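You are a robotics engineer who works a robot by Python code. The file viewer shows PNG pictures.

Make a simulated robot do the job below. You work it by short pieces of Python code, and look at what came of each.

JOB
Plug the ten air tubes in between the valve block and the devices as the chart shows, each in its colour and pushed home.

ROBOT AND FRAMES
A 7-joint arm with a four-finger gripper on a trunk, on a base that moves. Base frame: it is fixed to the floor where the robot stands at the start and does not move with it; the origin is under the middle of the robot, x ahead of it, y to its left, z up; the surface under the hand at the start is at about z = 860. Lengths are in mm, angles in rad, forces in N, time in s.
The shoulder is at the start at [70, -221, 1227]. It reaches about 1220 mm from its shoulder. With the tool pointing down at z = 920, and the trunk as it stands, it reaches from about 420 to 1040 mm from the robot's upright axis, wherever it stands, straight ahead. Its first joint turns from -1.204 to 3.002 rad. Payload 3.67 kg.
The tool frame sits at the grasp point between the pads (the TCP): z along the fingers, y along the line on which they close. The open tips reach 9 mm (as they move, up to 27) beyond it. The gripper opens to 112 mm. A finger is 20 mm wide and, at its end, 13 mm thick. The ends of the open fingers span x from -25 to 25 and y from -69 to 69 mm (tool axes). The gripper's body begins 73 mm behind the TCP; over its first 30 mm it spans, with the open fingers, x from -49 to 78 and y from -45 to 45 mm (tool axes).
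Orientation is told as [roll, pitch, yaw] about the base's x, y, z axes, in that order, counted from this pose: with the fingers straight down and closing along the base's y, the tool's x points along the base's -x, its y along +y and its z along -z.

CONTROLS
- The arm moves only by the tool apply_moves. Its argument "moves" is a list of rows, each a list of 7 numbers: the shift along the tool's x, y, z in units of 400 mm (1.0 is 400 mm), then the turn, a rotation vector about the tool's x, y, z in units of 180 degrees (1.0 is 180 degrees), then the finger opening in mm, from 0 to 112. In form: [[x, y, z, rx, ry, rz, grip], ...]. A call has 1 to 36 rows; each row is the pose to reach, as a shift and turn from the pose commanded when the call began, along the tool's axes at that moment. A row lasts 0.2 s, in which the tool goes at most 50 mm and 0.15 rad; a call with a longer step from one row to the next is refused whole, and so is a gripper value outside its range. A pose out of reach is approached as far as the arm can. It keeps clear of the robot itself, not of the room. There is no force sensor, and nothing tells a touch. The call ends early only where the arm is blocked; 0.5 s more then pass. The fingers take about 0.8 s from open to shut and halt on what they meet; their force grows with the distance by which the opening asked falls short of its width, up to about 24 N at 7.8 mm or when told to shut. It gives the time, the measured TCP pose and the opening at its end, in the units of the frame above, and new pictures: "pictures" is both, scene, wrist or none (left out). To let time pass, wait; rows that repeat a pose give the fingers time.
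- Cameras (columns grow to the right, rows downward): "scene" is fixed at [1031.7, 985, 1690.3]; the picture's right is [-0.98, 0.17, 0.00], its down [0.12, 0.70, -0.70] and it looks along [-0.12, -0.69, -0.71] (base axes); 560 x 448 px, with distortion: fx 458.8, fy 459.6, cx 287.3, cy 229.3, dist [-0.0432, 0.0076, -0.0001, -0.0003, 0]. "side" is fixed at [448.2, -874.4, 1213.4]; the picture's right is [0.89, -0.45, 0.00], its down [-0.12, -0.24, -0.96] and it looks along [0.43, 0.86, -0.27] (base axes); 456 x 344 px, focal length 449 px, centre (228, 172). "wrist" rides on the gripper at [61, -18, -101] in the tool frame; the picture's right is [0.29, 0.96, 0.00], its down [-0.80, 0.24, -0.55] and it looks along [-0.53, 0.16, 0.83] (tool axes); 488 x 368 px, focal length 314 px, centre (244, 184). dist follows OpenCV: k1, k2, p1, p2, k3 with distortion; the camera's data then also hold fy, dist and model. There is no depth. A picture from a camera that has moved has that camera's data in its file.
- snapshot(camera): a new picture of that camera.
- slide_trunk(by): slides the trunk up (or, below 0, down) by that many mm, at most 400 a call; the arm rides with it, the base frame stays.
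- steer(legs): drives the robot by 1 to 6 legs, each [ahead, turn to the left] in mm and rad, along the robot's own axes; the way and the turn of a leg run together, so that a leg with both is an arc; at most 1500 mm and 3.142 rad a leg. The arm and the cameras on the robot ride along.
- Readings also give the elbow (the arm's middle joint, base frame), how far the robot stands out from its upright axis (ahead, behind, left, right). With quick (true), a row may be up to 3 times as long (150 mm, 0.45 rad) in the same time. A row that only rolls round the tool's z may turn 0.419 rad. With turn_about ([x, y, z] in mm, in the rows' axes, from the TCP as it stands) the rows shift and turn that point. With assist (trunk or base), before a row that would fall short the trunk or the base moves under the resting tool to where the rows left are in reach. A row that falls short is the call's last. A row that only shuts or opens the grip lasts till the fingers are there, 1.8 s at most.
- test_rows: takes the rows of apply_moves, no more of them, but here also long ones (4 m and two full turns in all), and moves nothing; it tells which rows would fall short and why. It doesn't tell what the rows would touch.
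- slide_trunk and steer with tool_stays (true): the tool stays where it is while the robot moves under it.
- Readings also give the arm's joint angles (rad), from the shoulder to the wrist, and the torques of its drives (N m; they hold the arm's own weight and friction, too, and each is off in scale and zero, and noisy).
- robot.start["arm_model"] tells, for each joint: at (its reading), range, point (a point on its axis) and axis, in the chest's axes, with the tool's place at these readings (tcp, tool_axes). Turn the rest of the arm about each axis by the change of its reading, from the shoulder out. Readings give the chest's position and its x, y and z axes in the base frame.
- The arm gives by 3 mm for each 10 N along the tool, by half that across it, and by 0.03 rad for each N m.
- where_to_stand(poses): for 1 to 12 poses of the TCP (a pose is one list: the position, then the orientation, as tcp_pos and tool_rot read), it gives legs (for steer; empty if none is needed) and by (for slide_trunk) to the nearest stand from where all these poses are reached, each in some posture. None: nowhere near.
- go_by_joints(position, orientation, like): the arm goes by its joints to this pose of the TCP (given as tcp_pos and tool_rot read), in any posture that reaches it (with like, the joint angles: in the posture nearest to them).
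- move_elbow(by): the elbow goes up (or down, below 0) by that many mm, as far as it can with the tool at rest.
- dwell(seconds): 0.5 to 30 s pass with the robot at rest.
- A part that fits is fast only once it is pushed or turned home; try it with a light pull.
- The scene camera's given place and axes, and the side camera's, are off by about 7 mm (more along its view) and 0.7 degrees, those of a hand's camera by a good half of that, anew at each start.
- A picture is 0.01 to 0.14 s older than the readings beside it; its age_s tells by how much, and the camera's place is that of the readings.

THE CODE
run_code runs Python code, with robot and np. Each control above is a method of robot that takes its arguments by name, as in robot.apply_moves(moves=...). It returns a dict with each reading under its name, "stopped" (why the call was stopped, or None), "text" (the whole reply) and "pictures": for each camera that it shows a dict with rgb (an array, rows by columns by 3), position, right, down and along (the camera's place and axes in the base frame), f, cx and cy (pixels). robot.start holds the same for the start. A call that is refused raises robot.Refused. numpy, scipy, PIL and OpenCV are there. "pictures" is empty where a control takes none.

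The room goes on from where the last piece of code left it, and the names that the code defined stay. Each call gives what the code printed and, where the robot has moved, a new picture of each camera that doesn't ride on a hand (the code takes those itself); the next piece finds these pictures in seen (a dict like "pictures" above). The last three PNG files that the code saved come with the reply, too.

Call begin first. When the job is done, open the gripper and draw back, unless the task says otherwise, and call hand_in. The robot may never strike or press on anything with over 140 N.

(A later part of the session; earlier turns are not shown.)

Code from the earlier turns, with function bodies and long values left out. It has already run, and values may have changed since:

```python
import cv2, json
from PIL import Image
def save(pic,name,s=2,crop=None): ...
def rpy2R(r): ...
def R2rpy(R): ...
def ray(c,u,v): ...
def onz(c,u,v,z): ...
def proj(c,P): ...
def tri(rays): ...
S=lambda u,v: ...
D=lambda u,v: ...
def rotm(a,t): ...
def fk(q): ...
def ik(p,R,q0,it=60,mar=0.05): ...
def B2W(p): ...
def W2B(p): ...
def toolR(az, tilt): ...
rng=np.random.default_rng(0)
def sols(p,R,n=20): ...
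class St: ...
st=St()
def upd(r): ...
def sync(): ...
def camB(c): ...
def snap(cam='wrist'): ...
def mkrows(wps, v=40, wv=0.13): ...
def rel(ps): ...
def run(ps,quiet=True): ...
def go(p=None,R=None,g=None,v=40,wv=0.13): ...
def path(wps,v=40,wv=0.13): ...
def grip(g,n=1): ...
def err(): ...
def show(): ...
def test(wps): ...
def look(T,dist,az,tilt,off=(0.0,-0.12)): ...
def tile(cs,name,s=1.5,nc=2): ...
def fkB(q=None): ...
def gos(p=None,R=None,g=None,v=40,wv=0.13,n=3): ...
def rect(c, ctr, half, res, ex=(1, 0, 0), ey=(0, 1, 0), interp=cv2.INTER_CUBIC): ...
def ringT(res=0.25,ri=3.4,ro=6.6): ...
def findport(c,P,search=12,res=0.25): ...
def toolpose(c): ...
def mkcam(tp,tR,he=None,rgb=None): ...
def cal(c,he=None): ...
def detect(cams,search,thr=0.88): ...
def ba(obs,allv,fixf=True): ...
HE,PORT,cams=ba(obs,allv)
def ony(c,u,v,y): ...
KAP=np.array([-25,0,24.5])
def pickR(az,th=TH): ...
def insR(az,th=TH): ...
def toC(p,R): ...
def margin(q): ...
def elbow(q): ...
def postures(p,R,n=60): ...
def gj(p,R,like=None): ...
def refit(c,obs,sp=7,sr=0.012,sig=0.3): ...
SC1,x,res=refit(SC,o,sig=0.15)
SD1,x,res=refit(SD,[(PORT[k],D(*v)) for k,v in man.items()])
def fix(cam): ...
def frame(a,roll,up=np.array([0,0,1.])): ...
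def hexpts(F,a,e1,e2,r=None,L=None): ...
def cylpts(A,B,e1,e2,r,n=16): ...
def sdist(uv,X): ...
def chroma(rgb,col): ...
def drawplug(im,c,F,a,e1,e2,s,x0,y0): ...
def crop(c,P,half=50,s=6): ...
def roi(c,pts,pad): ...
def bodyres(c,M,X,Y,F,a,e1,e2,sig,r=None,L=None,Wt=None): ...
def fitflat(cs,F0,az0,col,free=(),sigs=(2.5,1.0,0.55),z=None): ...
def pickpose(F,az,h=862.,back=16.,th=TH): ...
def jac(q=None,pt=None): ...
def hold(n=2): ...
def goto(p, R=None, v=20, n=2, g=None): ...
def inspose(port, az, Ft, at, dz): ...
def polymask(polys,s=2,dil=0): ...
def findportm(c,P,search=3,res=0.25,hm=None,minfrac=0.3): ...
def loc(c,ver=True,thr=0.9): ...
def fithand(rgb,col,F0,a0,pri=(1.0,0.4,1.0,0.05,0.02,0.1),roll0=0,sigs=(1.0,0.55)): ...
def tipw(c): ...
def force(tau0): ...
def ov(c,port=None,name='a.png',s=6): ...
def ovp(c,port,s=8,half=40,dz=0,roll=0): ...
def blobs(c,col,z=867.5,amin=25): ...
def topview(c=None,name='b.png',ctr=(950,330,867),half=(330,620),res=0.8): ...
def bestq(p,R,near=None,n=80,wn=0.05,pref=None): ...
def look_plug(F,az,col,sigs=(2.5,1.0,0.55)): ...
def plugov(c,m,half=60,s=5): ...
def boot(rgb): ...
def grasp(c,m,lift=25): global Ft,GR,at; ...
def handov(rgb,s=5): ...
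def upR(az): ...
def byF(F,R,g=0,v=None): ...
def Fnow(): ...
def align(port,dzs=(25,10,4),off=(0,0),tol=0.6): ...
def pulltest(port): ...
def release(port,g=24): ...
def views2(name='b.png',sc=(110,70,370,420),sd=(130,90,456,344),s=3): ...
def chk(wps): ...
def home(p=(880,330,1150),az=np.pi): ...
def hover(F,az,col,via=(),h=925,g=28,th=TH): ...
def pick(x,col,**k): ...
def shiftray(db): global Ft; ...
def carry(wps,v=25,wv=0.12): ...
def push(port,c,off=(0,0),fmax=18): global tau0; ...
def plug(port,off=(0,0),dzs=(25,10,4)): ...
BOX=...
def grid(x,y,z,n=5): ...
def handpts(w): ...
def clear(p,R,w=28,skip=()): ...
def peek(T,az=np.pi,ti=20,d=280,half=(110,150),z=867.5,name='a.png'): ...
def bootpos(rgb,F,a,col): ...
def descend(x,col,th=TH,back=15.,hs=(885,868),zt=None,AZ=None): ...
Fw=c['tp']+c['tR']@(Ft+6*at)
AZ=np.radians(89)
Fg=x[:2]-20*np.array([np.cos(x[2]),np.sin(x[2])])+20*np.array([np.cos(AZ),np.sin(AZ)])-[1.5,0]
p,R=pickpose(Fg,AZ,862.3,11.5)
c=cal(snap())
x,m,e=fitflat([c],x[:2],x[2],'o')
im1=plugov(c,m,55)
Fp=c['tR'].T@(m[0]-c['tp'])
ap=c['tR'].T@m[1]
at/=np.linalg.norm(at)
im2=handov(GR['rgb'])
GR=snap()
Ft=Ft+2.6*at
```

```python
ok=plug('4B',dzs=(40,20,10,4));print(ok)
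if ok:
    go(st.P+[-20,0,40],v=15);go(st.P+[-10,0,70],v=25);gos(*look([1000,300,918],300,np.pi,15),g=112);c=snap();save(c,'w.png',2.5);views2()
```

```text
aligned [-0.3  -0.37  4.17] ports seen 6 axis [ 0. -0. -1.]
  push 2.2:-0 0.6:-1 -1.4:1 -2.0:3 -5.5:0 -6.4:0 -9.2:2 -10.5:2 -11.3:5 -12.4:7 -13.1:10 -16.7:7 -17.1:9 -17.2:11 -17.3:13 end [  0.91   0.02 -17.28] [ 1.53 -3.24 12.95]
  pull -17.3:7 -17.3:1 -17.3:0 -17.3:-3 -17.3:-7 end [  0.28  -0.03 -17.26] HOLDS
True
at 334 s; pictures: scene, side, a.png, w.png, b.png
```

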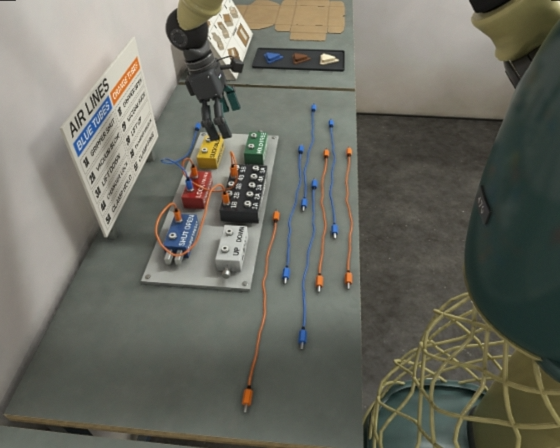

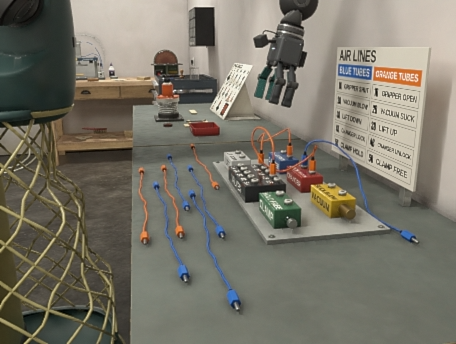

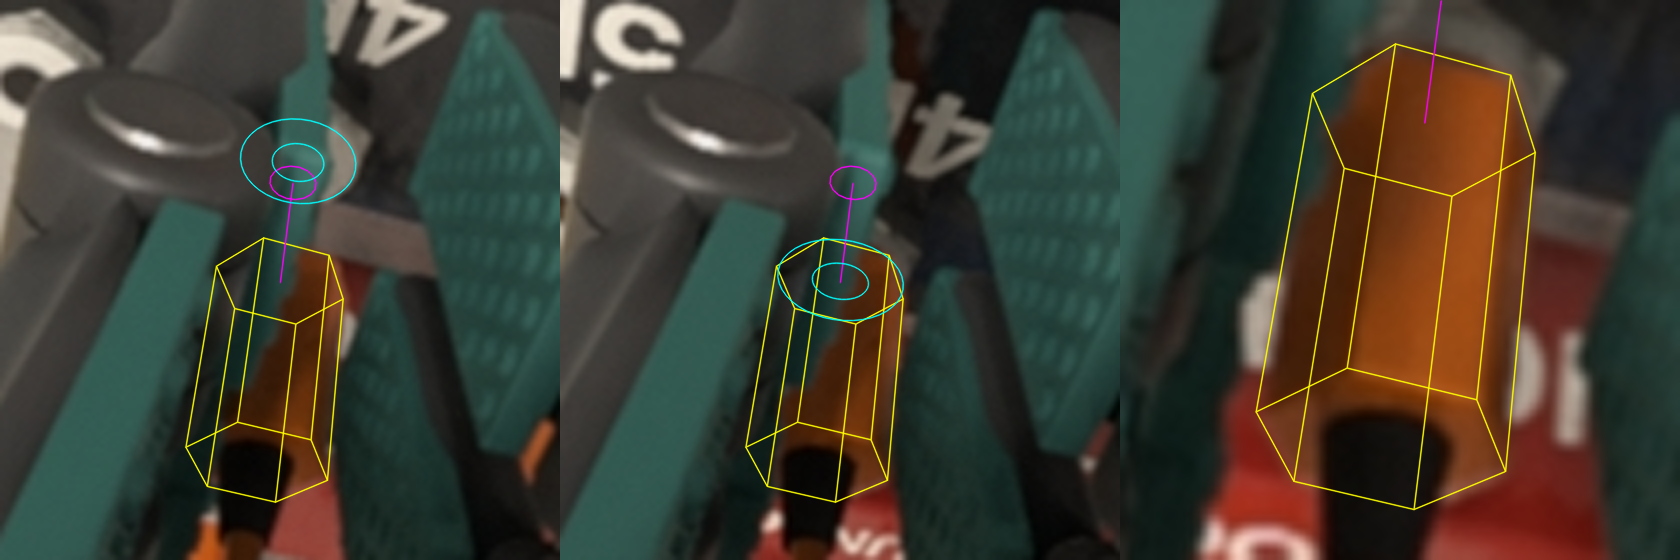

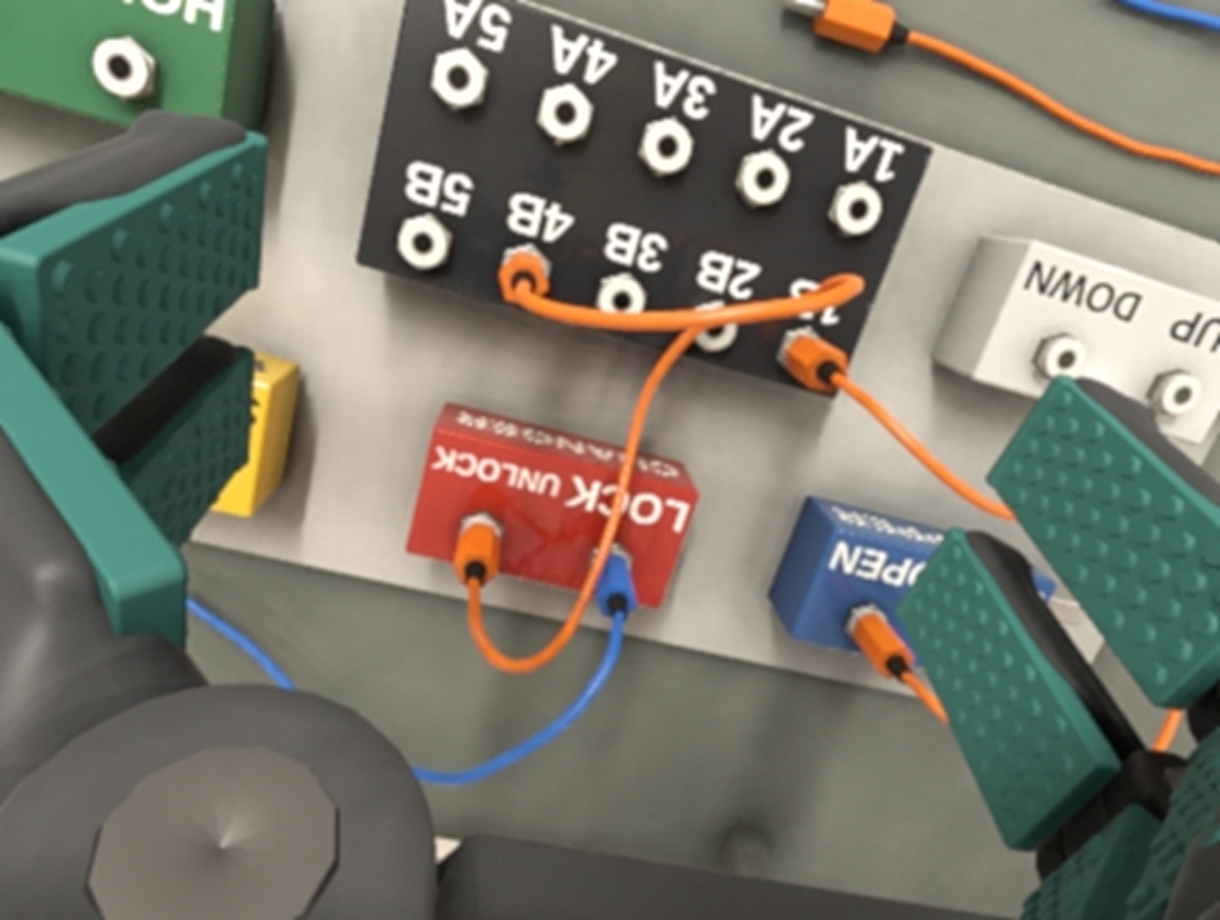

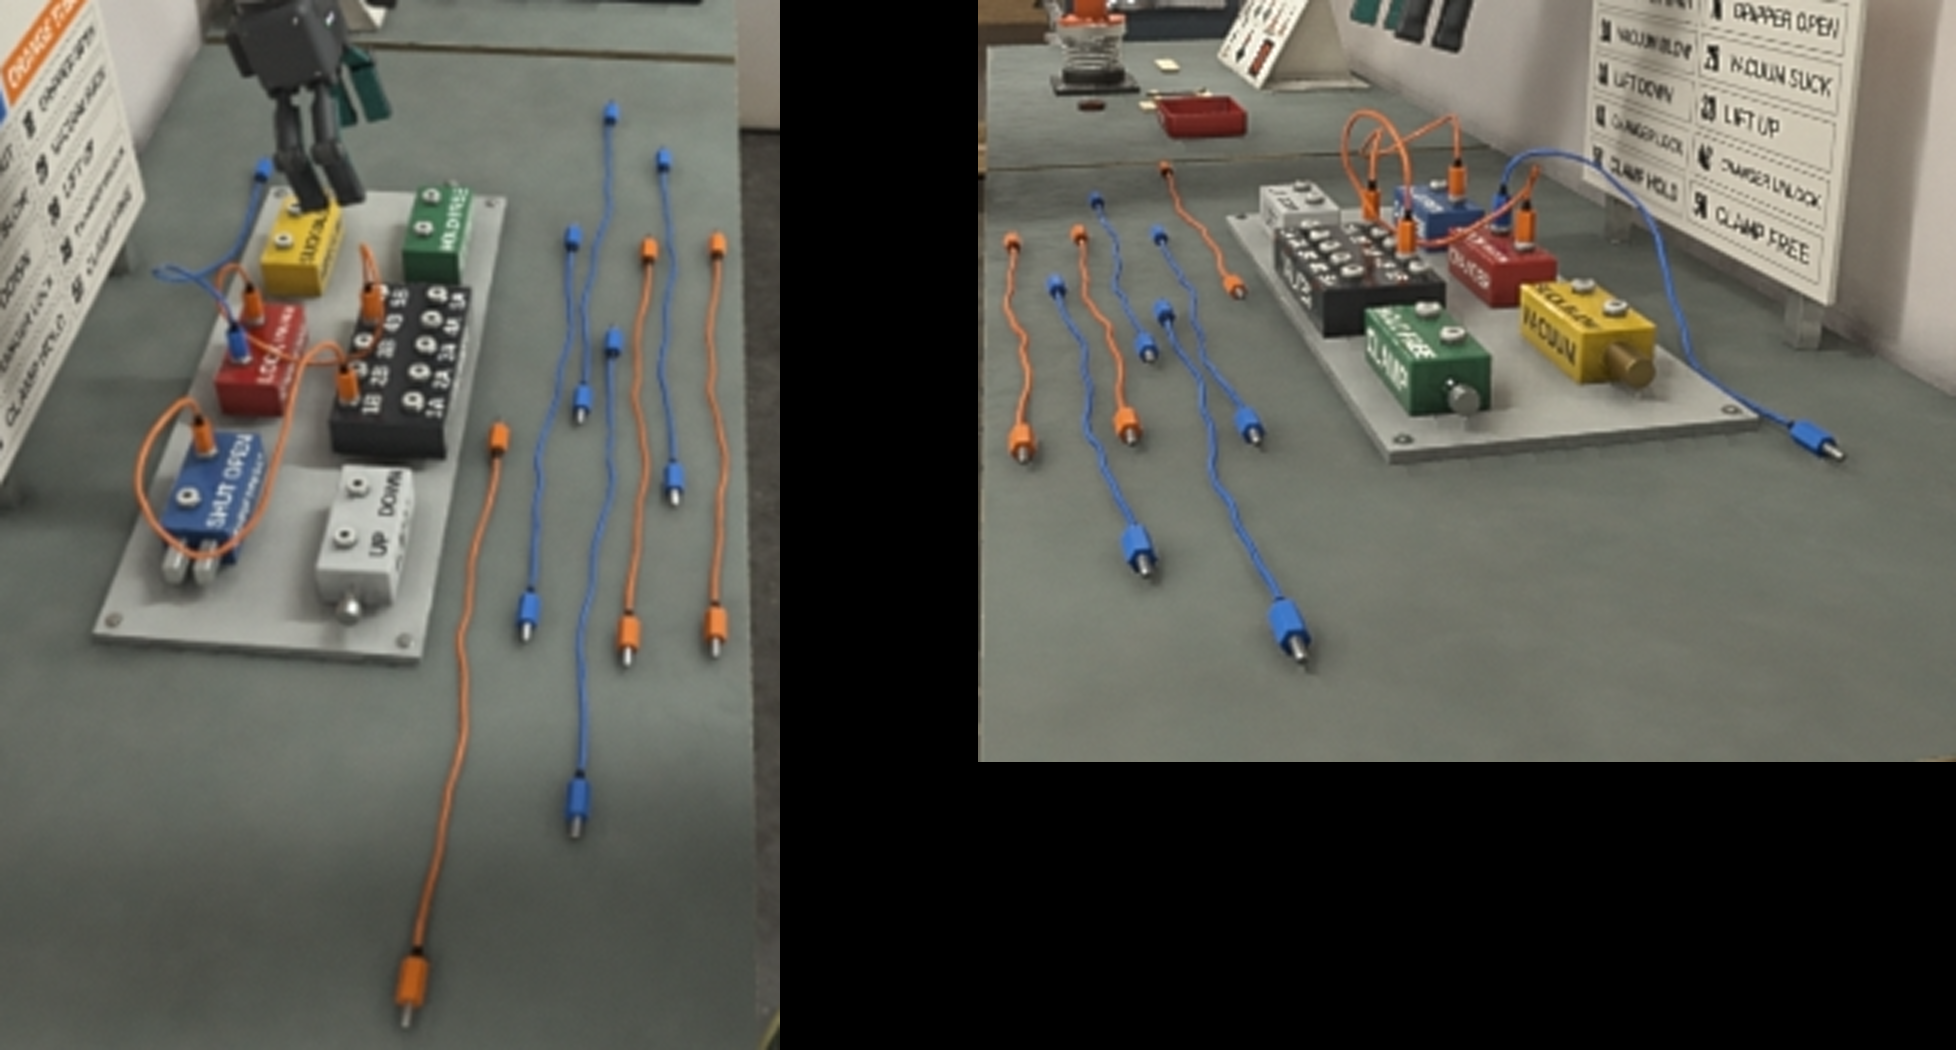

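```python
OPENM=polymask([[(0,160),(120,90),(215,105),(215,225),(200,280),(205,370),(150,440),(150,520),(200,550),(330,600),(360,665),(820,720),(805,675),(715,485),(755,420),(790,410),(788,380),(845,298),(900,310),(976,370),(976,736),(0,736)]],dil=4)
def scan(T,views=((np.pi,20,0,0),(np.pi,-5,0,0),(np.pi,10,0,-110),(np.pi,10,0,110)),d=330):
    cs=[]
    for az,ti,du,dv in views:
        p,R=look(T,d,az,ti)
        if dv:
            a=np.arcsin(dv/d)*0.9;Rx=rotm(np.array([1.,0,0]),-a);p=np.array(T)+Rx@(p-np.array(T));R=Rx@R
        assert p[2]>1065,p
        gos(p,R,g=112,n=2);cs.append(cal(snap()))
    return cs
def carve(cs,lo,hi,res=2.,name='a.png',s=4):
    xs,ys,zs=[np.arange(a,b,res) for a,b in zip(lo,hi)];G=np.stack(np.meshgrid(xs,ys,zs,indexing='ij'),-1).reshape(-1,3);out={}
    im=np.full((len(xs)*s*2//2,len(ys)*s,3),40,np.uint8)
    tp=lambda U,V:(int((hi[1]-V)/res*s),int((hi[0]-U)/res*s))
    for k,(a,b) in BOX.items():
        if k not in('wall',): cv2.rectangle(im,tp(a[0],a[1]),tp(b[0],b[1]),(110,110,110),1)
    for k,v in PORT.items(): cv2.circle(im,tp(*v[:2]),int(8/res*s),(200,200,200),1);cv2.putText(im,k,tp(v[0]-22,v[1]+10),0,0.35,(200,200,200))
    for col in 'ob':
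        n=np.zeros(len(G));bad=np.zeros(len(G))
        for c in cs:
            f=c['rgb'].astype(np.float32)+1;r,g,b=f[...,0],f[...,1],f[...,2]
            M=((r>1.45*g)&(r<3.3*g)&(g>1.12*b)) if col=='o' else ((b>1.5*r)&(b>1.25*g))
            M=cv2.dilate(M.astype(np.uint8),np.ones((2,2),np.uint8))
            uv=np.floor(proj(c,G)).astype(int);H,W=M.shape;ins=(uv[:,0]>=0)&(uv[:,0]<W)&(uv[:,1]>=0)&(uv[:,1]<H)
            u=np.clip(uv[:,0],0,W-1);v=np.clip(uv[:,1],0,H-1)
            if W==488: ins&=OPENM[v,u]<0.5
            n+=ins&(M[v,u]>0);bad+=ins&(M[v,u]==0)
        P=G[(n>=3)&(bad==0)]
        for a,b in BOX.values(): P=P[~((P>np.array(a)-2)&(P<np.array(b)+8)).all(1)]
        out[col]=P
        for q in P[np.argsort(P[:,2])]:
            t=np.clip((q[2]-900)/130,0,1);cv2.circle(im,tp(q[0],q[1]),2,(255,int(60+195*t),int(200*t*t)) if col=='o' else (int(200*t*t),int(60+195*t),255),-1)
        done=[]
        for q in P[rng.permutation(len(P))]:
            if all(np.linalg.norm(q-d_)>32 for d_ in done): done.append(q);cv2.putText(im,'%d'%q[2],tp(q[0]+3,q[1]-3),0,0.4,(120,255,120))
    for V in range(-300,1000,50): cv2.putText(im,str(V),(tp(0,V)[0]-12,12),0,0.4,(255,255,0))
    for U in range(600,1300,50): cv2.putText(im,str(U),(2,tp(U,0)[1]+4),0,0.4,(255,255,0))
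    Image.fromarray(im).save(name);return out
cs=scan([1000,330,930])
cv=carve(cs,(880,180,875),(1180,520,1060),s=6);tile(cs,'w.png',1.5,2)
```

```text
at 341 s; pictures: scene, side, a.png, w.png
```

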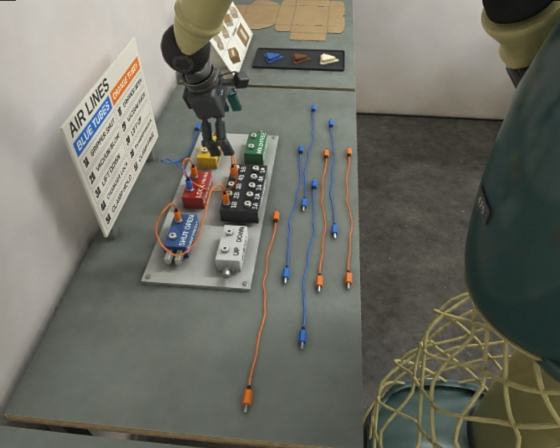

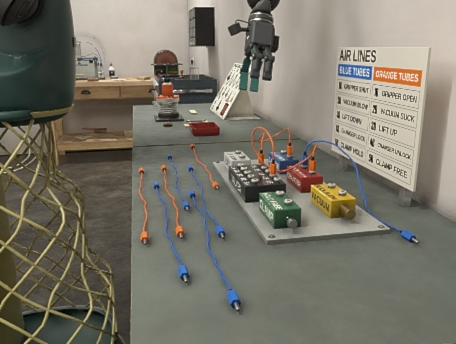

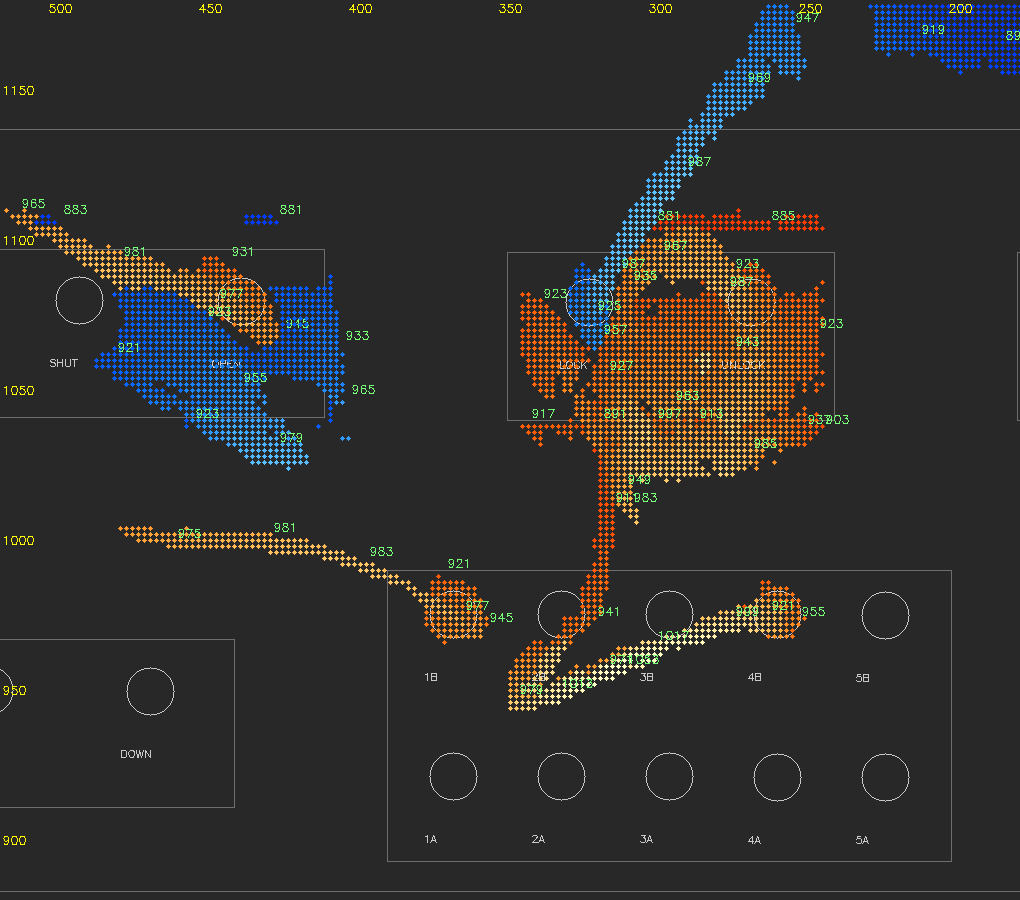

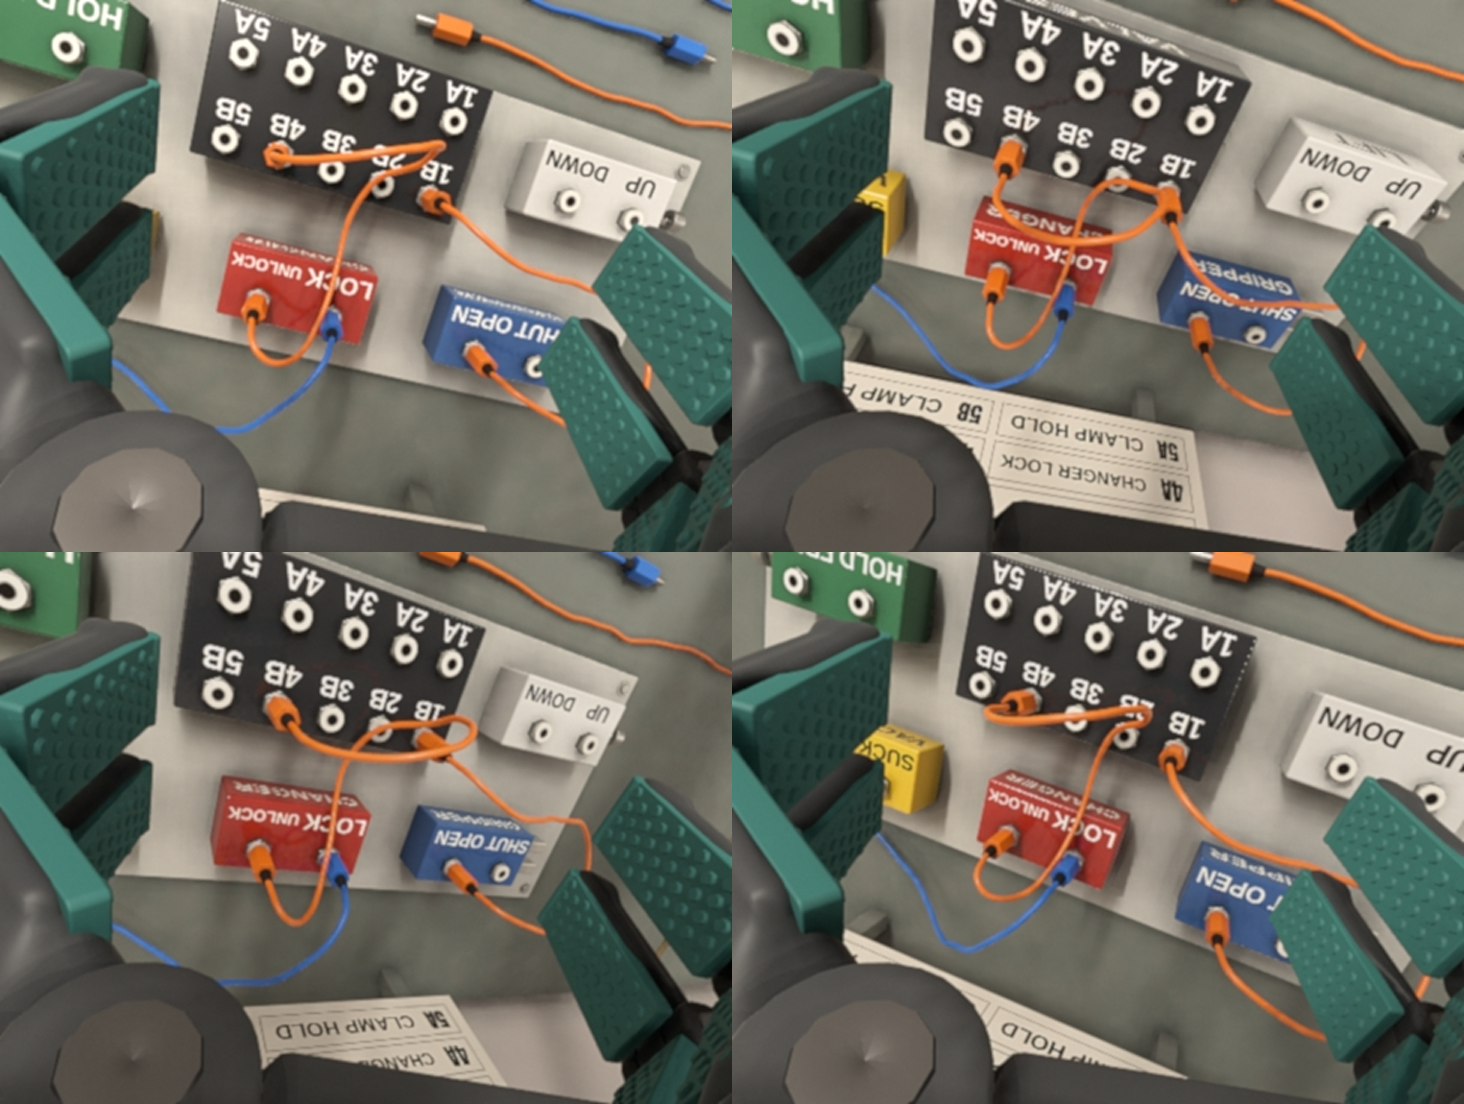

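```python
home((800,450,1150));grip(28)
F=np.array([666,557.]);az=np.pi/2
x=hover(F,az,'o',[([720,520,1080],toolR(np.pi/2,0.5))])
```

```text
TEST: would fall short: row 5, 6 (row 5: joint 4 at its end (1 is at the shoulder); short by 20.0 mm and 0.244 rad; another posture of the arm reaches the last pose; with assist the robot looks for a place from which the rows are in reach)
at 345 s; pictures: scene, side
```

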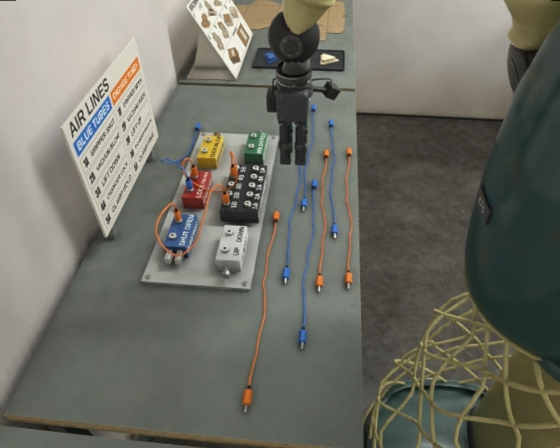

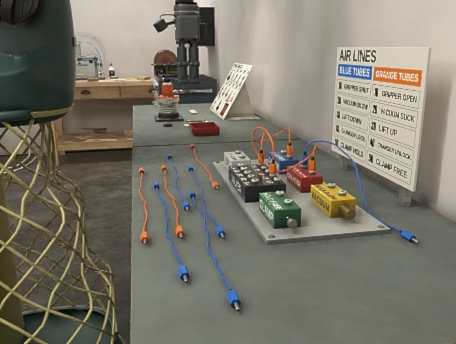

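```python
x=hover(F,az,'o',[([830,480,1100],toolR(np.pi/2,0.5)),([760,520,990],pickR(np.pi/2))],h=915)
```

```text
t 350.3 p [664.61 525.72 947.9 ] err [-1.39 -1.81  1.03] [-0.72 -2.74  3.08] w 27.7 q [ 1.91  1.03  0.18  2.34  0.74 -0.49  0.  ]
  elbow [ 640.8    18.54 1398.89]
  hover fit [666.45 560.18   1.57] e 0.08
at 350 s; pictures: scene, side, w.png
```

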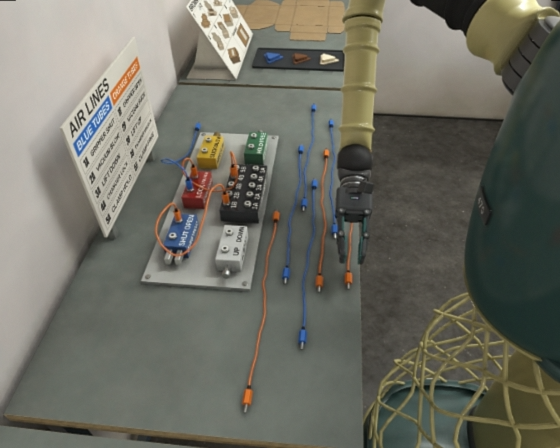

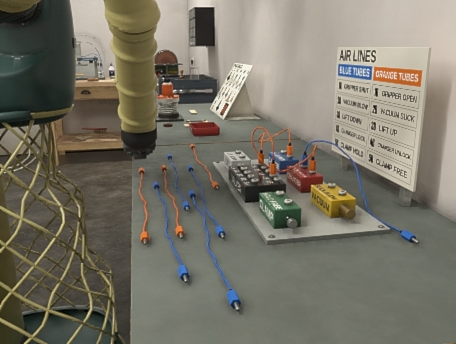

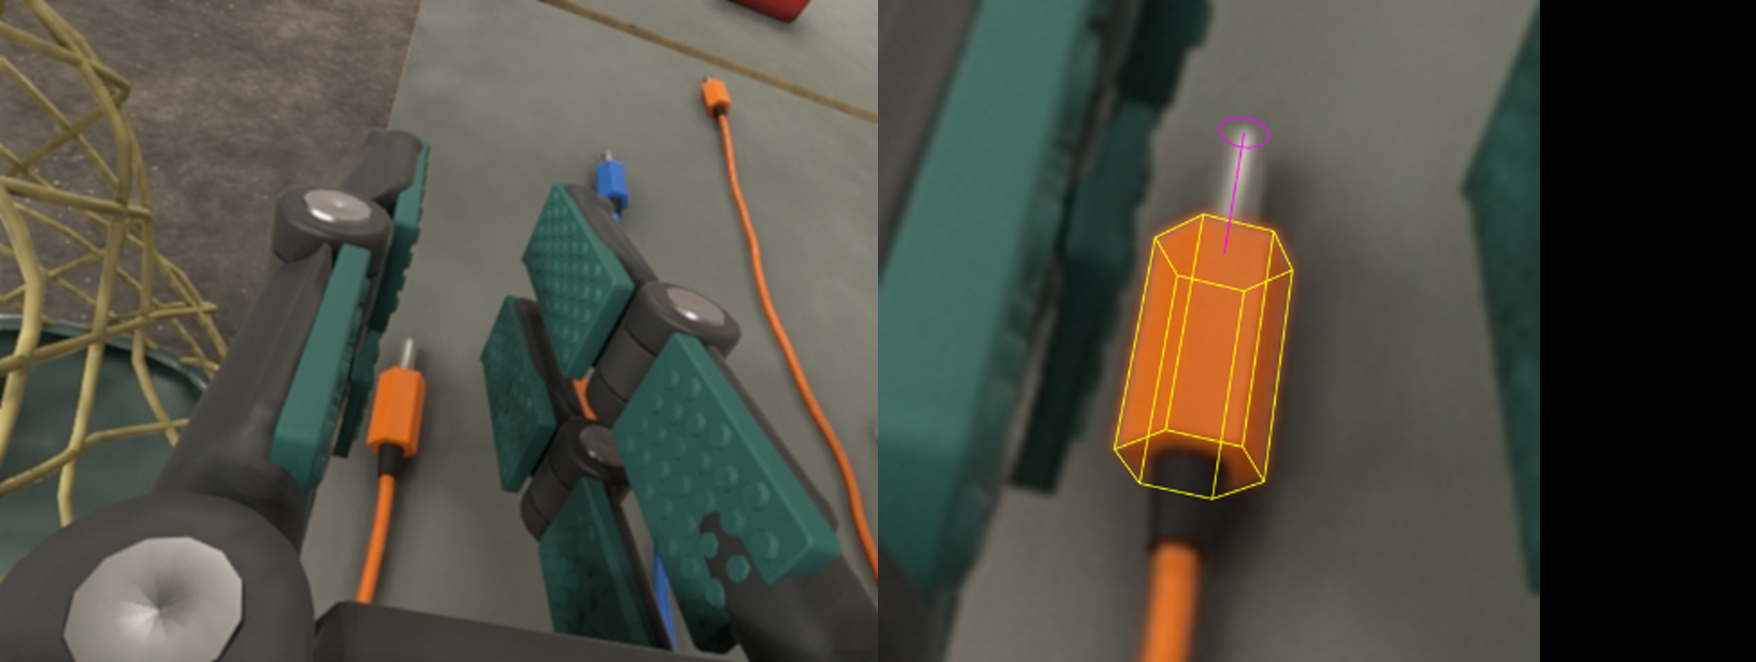

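```python
def grasp(c,m,lift=25):
    global Ft,at,GR,COL
    Fp=c['tR'].T@(m[0]-c['tp']);ap=c['tR'].T@m[1];b0=bootpos(c['rgb'],Fp,ap,COL)
    at=np.array([ap[0],0,ap[2]]);at/=np.linalg.norm(at);Ft=Fp-20*ap+20*at;Ft[1]=0
    grip(0);hold(1);gos(st.P+[0,0,lift],v=10,n=1);GR=snap();b1=bootpos(GR['rgb'],Ft,at,COL);GR['boot']=b1
    print('  Ft',Ft,ap,'width',st.w,'boot before/after',b0,b1)
_pick=pick
def pick(x,col,**k):
    global COL
    COL=col;return _pick(x,col,**k)
ok=pick(x,'o')
if ok:
    R=st.Q
    wps=[byF([690,500,990],R),byF([720,380,1140],R),byF([720,240,1250],R),byF([700,130,1320],R),byF([700,110,1410],R)]
    if chk(wps): path(wps,v=25);hold(4);show();print(elbow(st.q));views2(sc=(200,0,460,350),sd=(0,0,326,344))
```

```text
clearance [('plate', 172.4), ('valve', 181.8), ('lift', 199.7)]
  h 885 [667.17 560.36   1.57] e 0.07 in tool [-35.01  -1.91  43.33]
  h 868 [667.53 560.05   1.56] e 0.07 in tool [-20.27   0.34  39.09]
  low K 864.0/863.6 [667.11 561.22   1.56] e 0.06 in tool [-16.23   0.88  37.14] dt [-0.09  0.  ]
  Ft [-16.23   0.    37.14] [0.34 0.01 0.94] width 15.8 boot before/after [25.7 35.5] [26.2 35.9]
t 363.5 p [ 701.19   78.96 1438.7 ] err [ 1.4  -1.63  0.81] [ 0.01  0.89 -2.37] w 15.8 q [ 2.89  0.42 -1.01  1.76  0.54 -2.01  0.44]
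[ 506.09  220.03 1784.95]
at 364 s; pictures: scene, side, a.png, b.png
```

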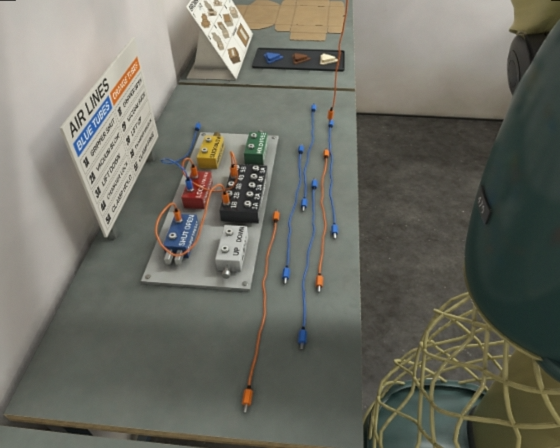

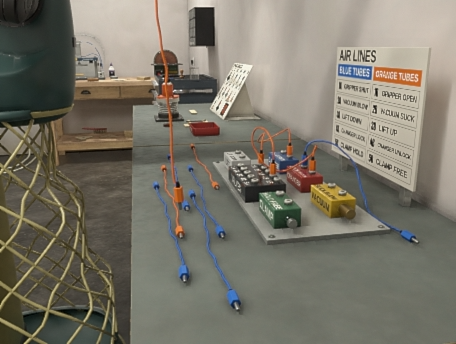

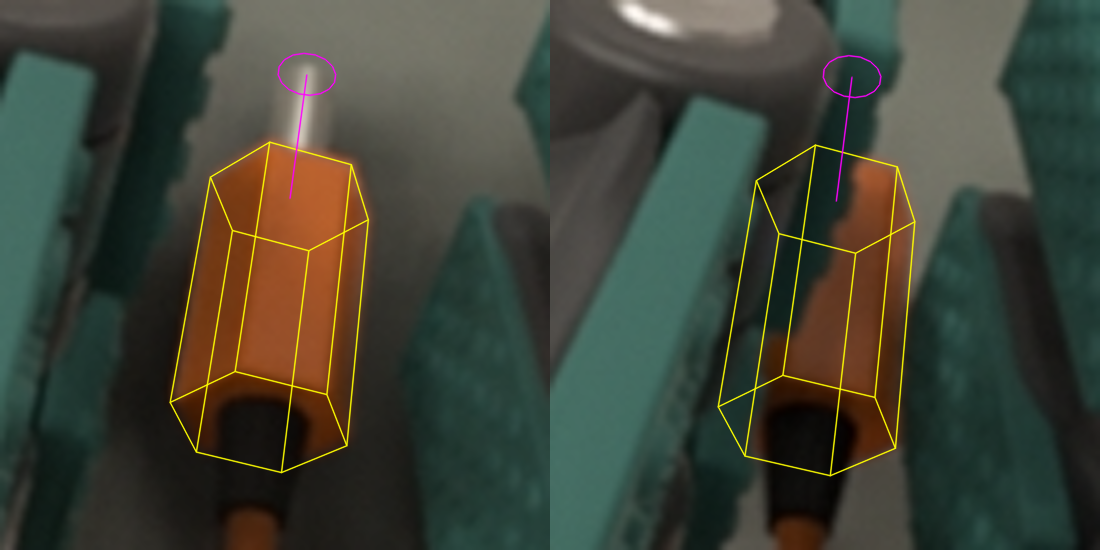

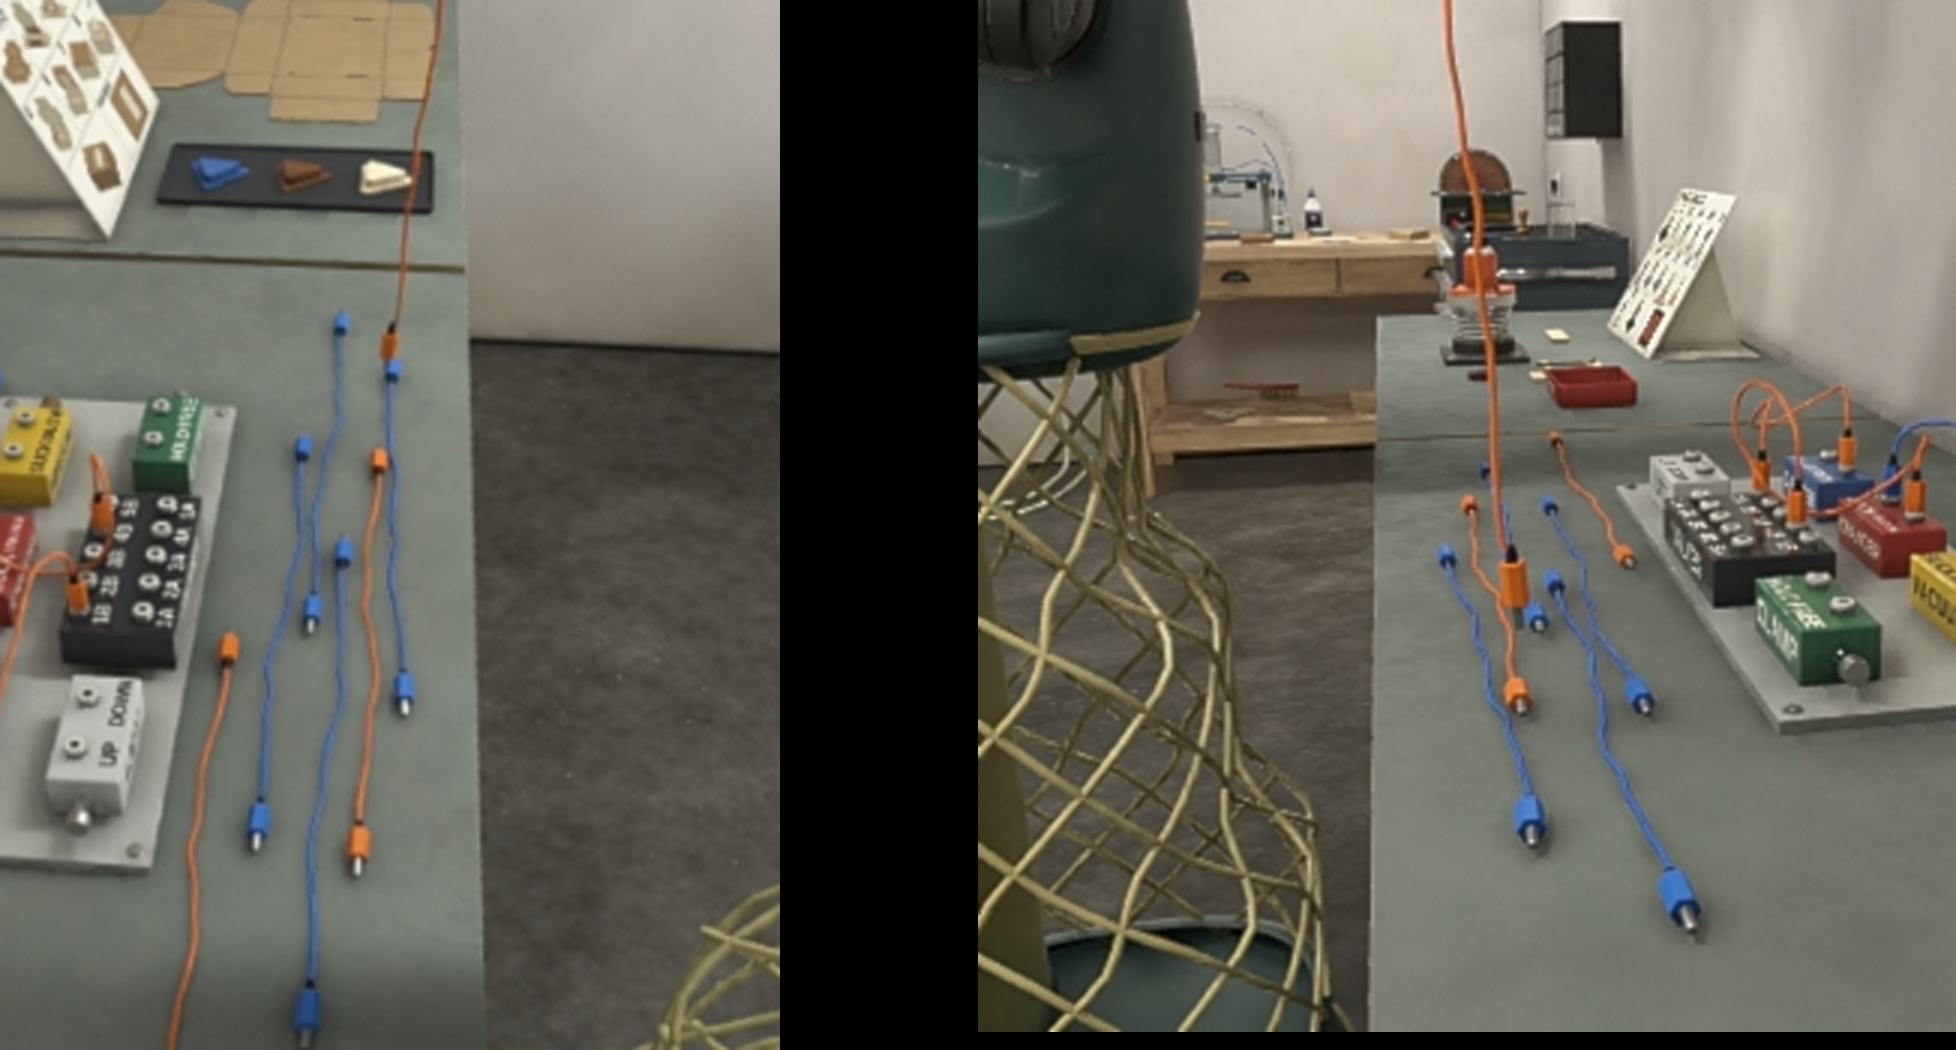

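```python
print(tri([ray(SC1,200+390/3,345/3),ray(SD1,(1514-978)/3,582/3)]),Fnow())
A=np.radians(65);R1=toolR(A,0.9)
wps=[byF([880,-130,1400],R1),byF([890,-115,1335],R1),byF([930,-50,1290],R1),byF([990,40,1200],toolR(np.radians(85),0.6)),byF([1040,110,1090],toolR(np.radians(120),0.1))]
if chk(wps):
    path(wps[:1],v=25);hold(8);path(wps[1:],v=15);hold(2);show();print(elbow(st.q));views2(sc=(110,0,370,350),sd=(130,0,456,344))
```

```text
(array([727.03,  19.11, 965.32]), [0.20061680430092946, 0.2006168043008783]) [ 700.  110. 1410.]
t 379.6 p [1034.98  120.01 1127.2 ] err [ 1.2  -0.76 -1.37] [ 3.59 -0.23 -4.21] w 15.8 q [ 2.24  0.1  -0.64  1.55  0.61 -0.95  0.13]
[ 793.01  387.76 1639.61]
at 380 s; pictures: scene, side, b.png
```

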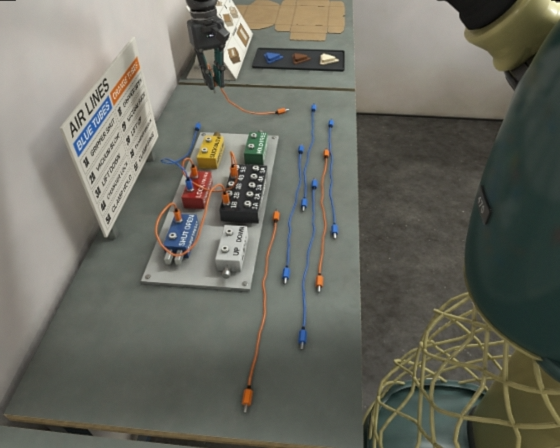

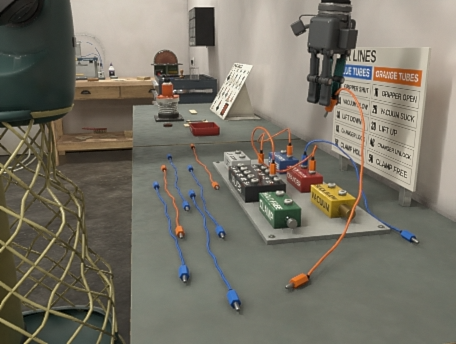

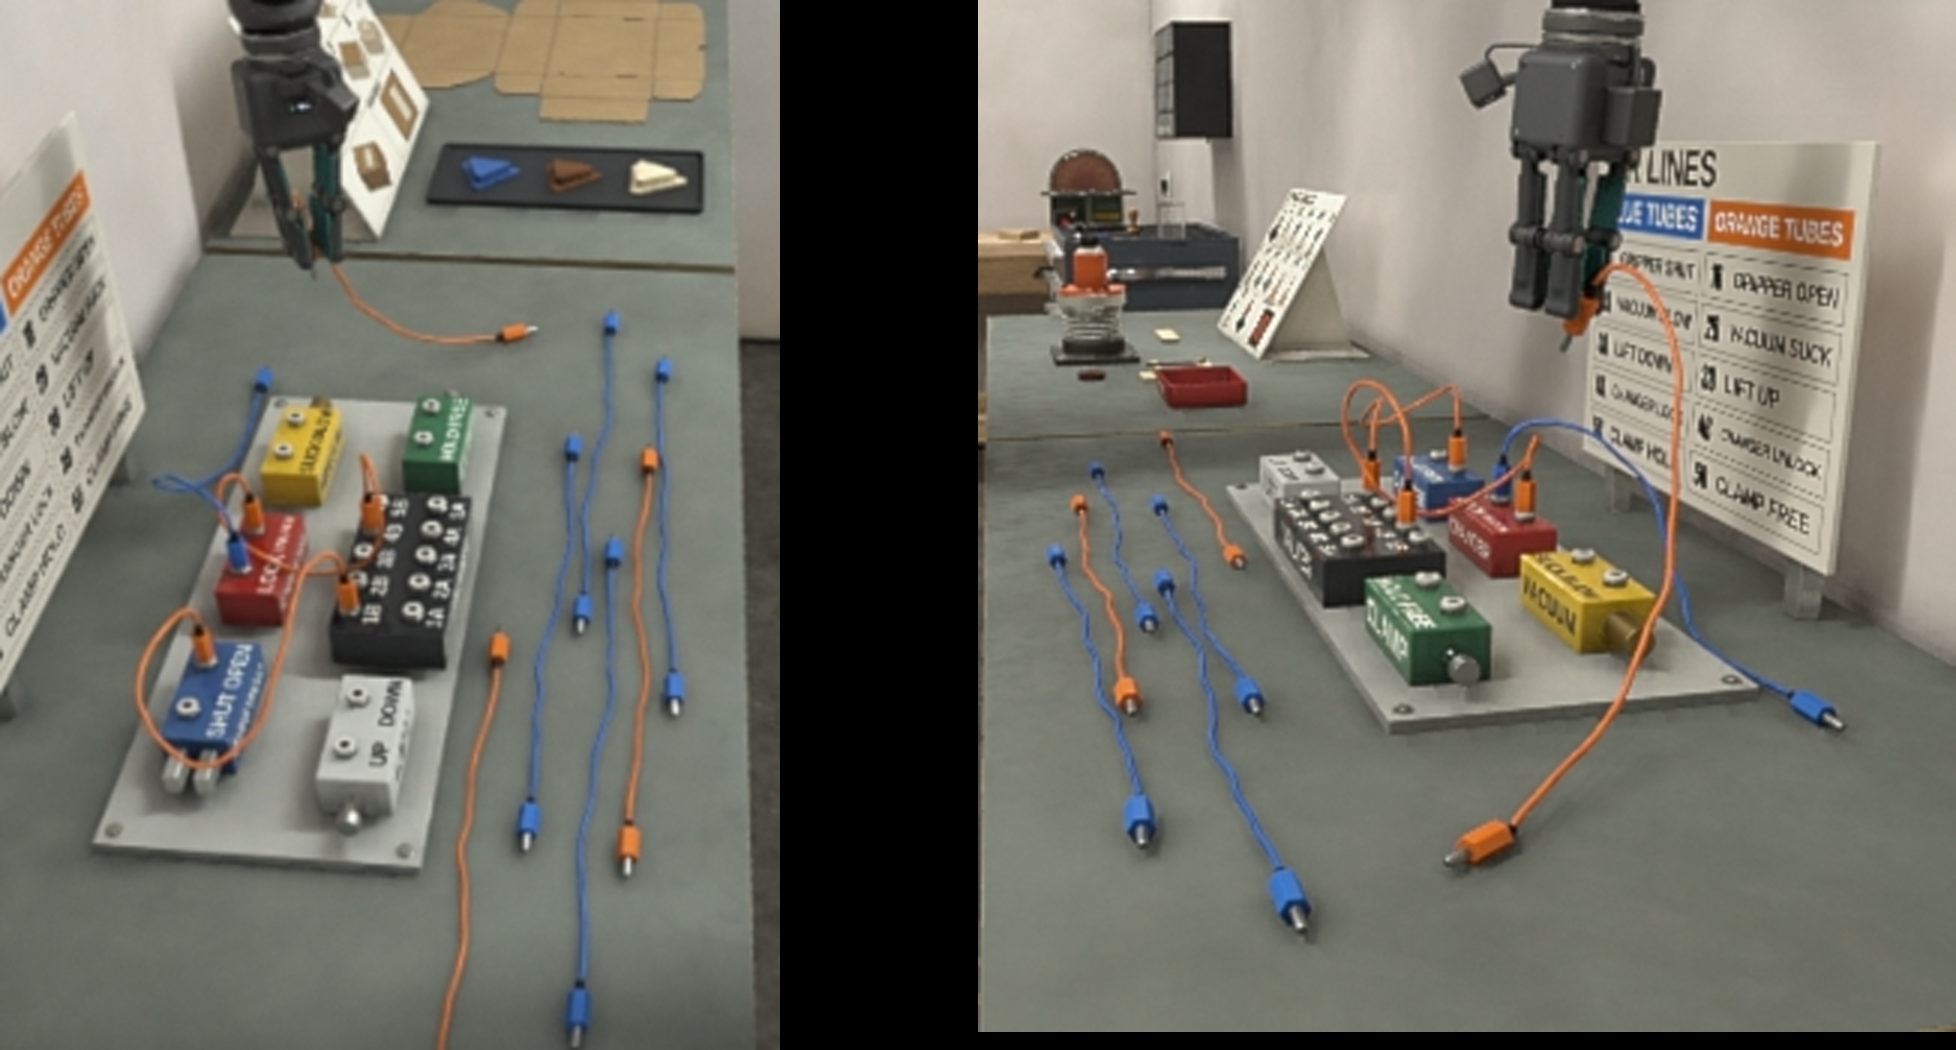

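```python
carry([byF([1070,170,1050],upR(np.radians(160))),byF(PORT['SUCK']+[0,0,90],upR(np.pi)),byF(PORT['SUCK']+[0,0,60],upR(np.pi))],v=15)
print(bootpos(snap()['rgb'],Ft,at,'o'))
```

```text
t 383.2 p [1051.16  154.5  1009.  ] err [0.32 1.01 1.37] [-0.94 -0.37 -1.54] w 15.8 q [ 2.31  0.46 -0.23  1.77  0.27 -0.15 -0.77]
  elbow [ 736.47  222.52 1628.66]
  loc BLOW(0.1,0.1|0.9) corr [-0.07 -0.06 -0.03] res 0.00
[26.5 35.9]
at 383 s; pictures: scene, side, w.png, b.png
```

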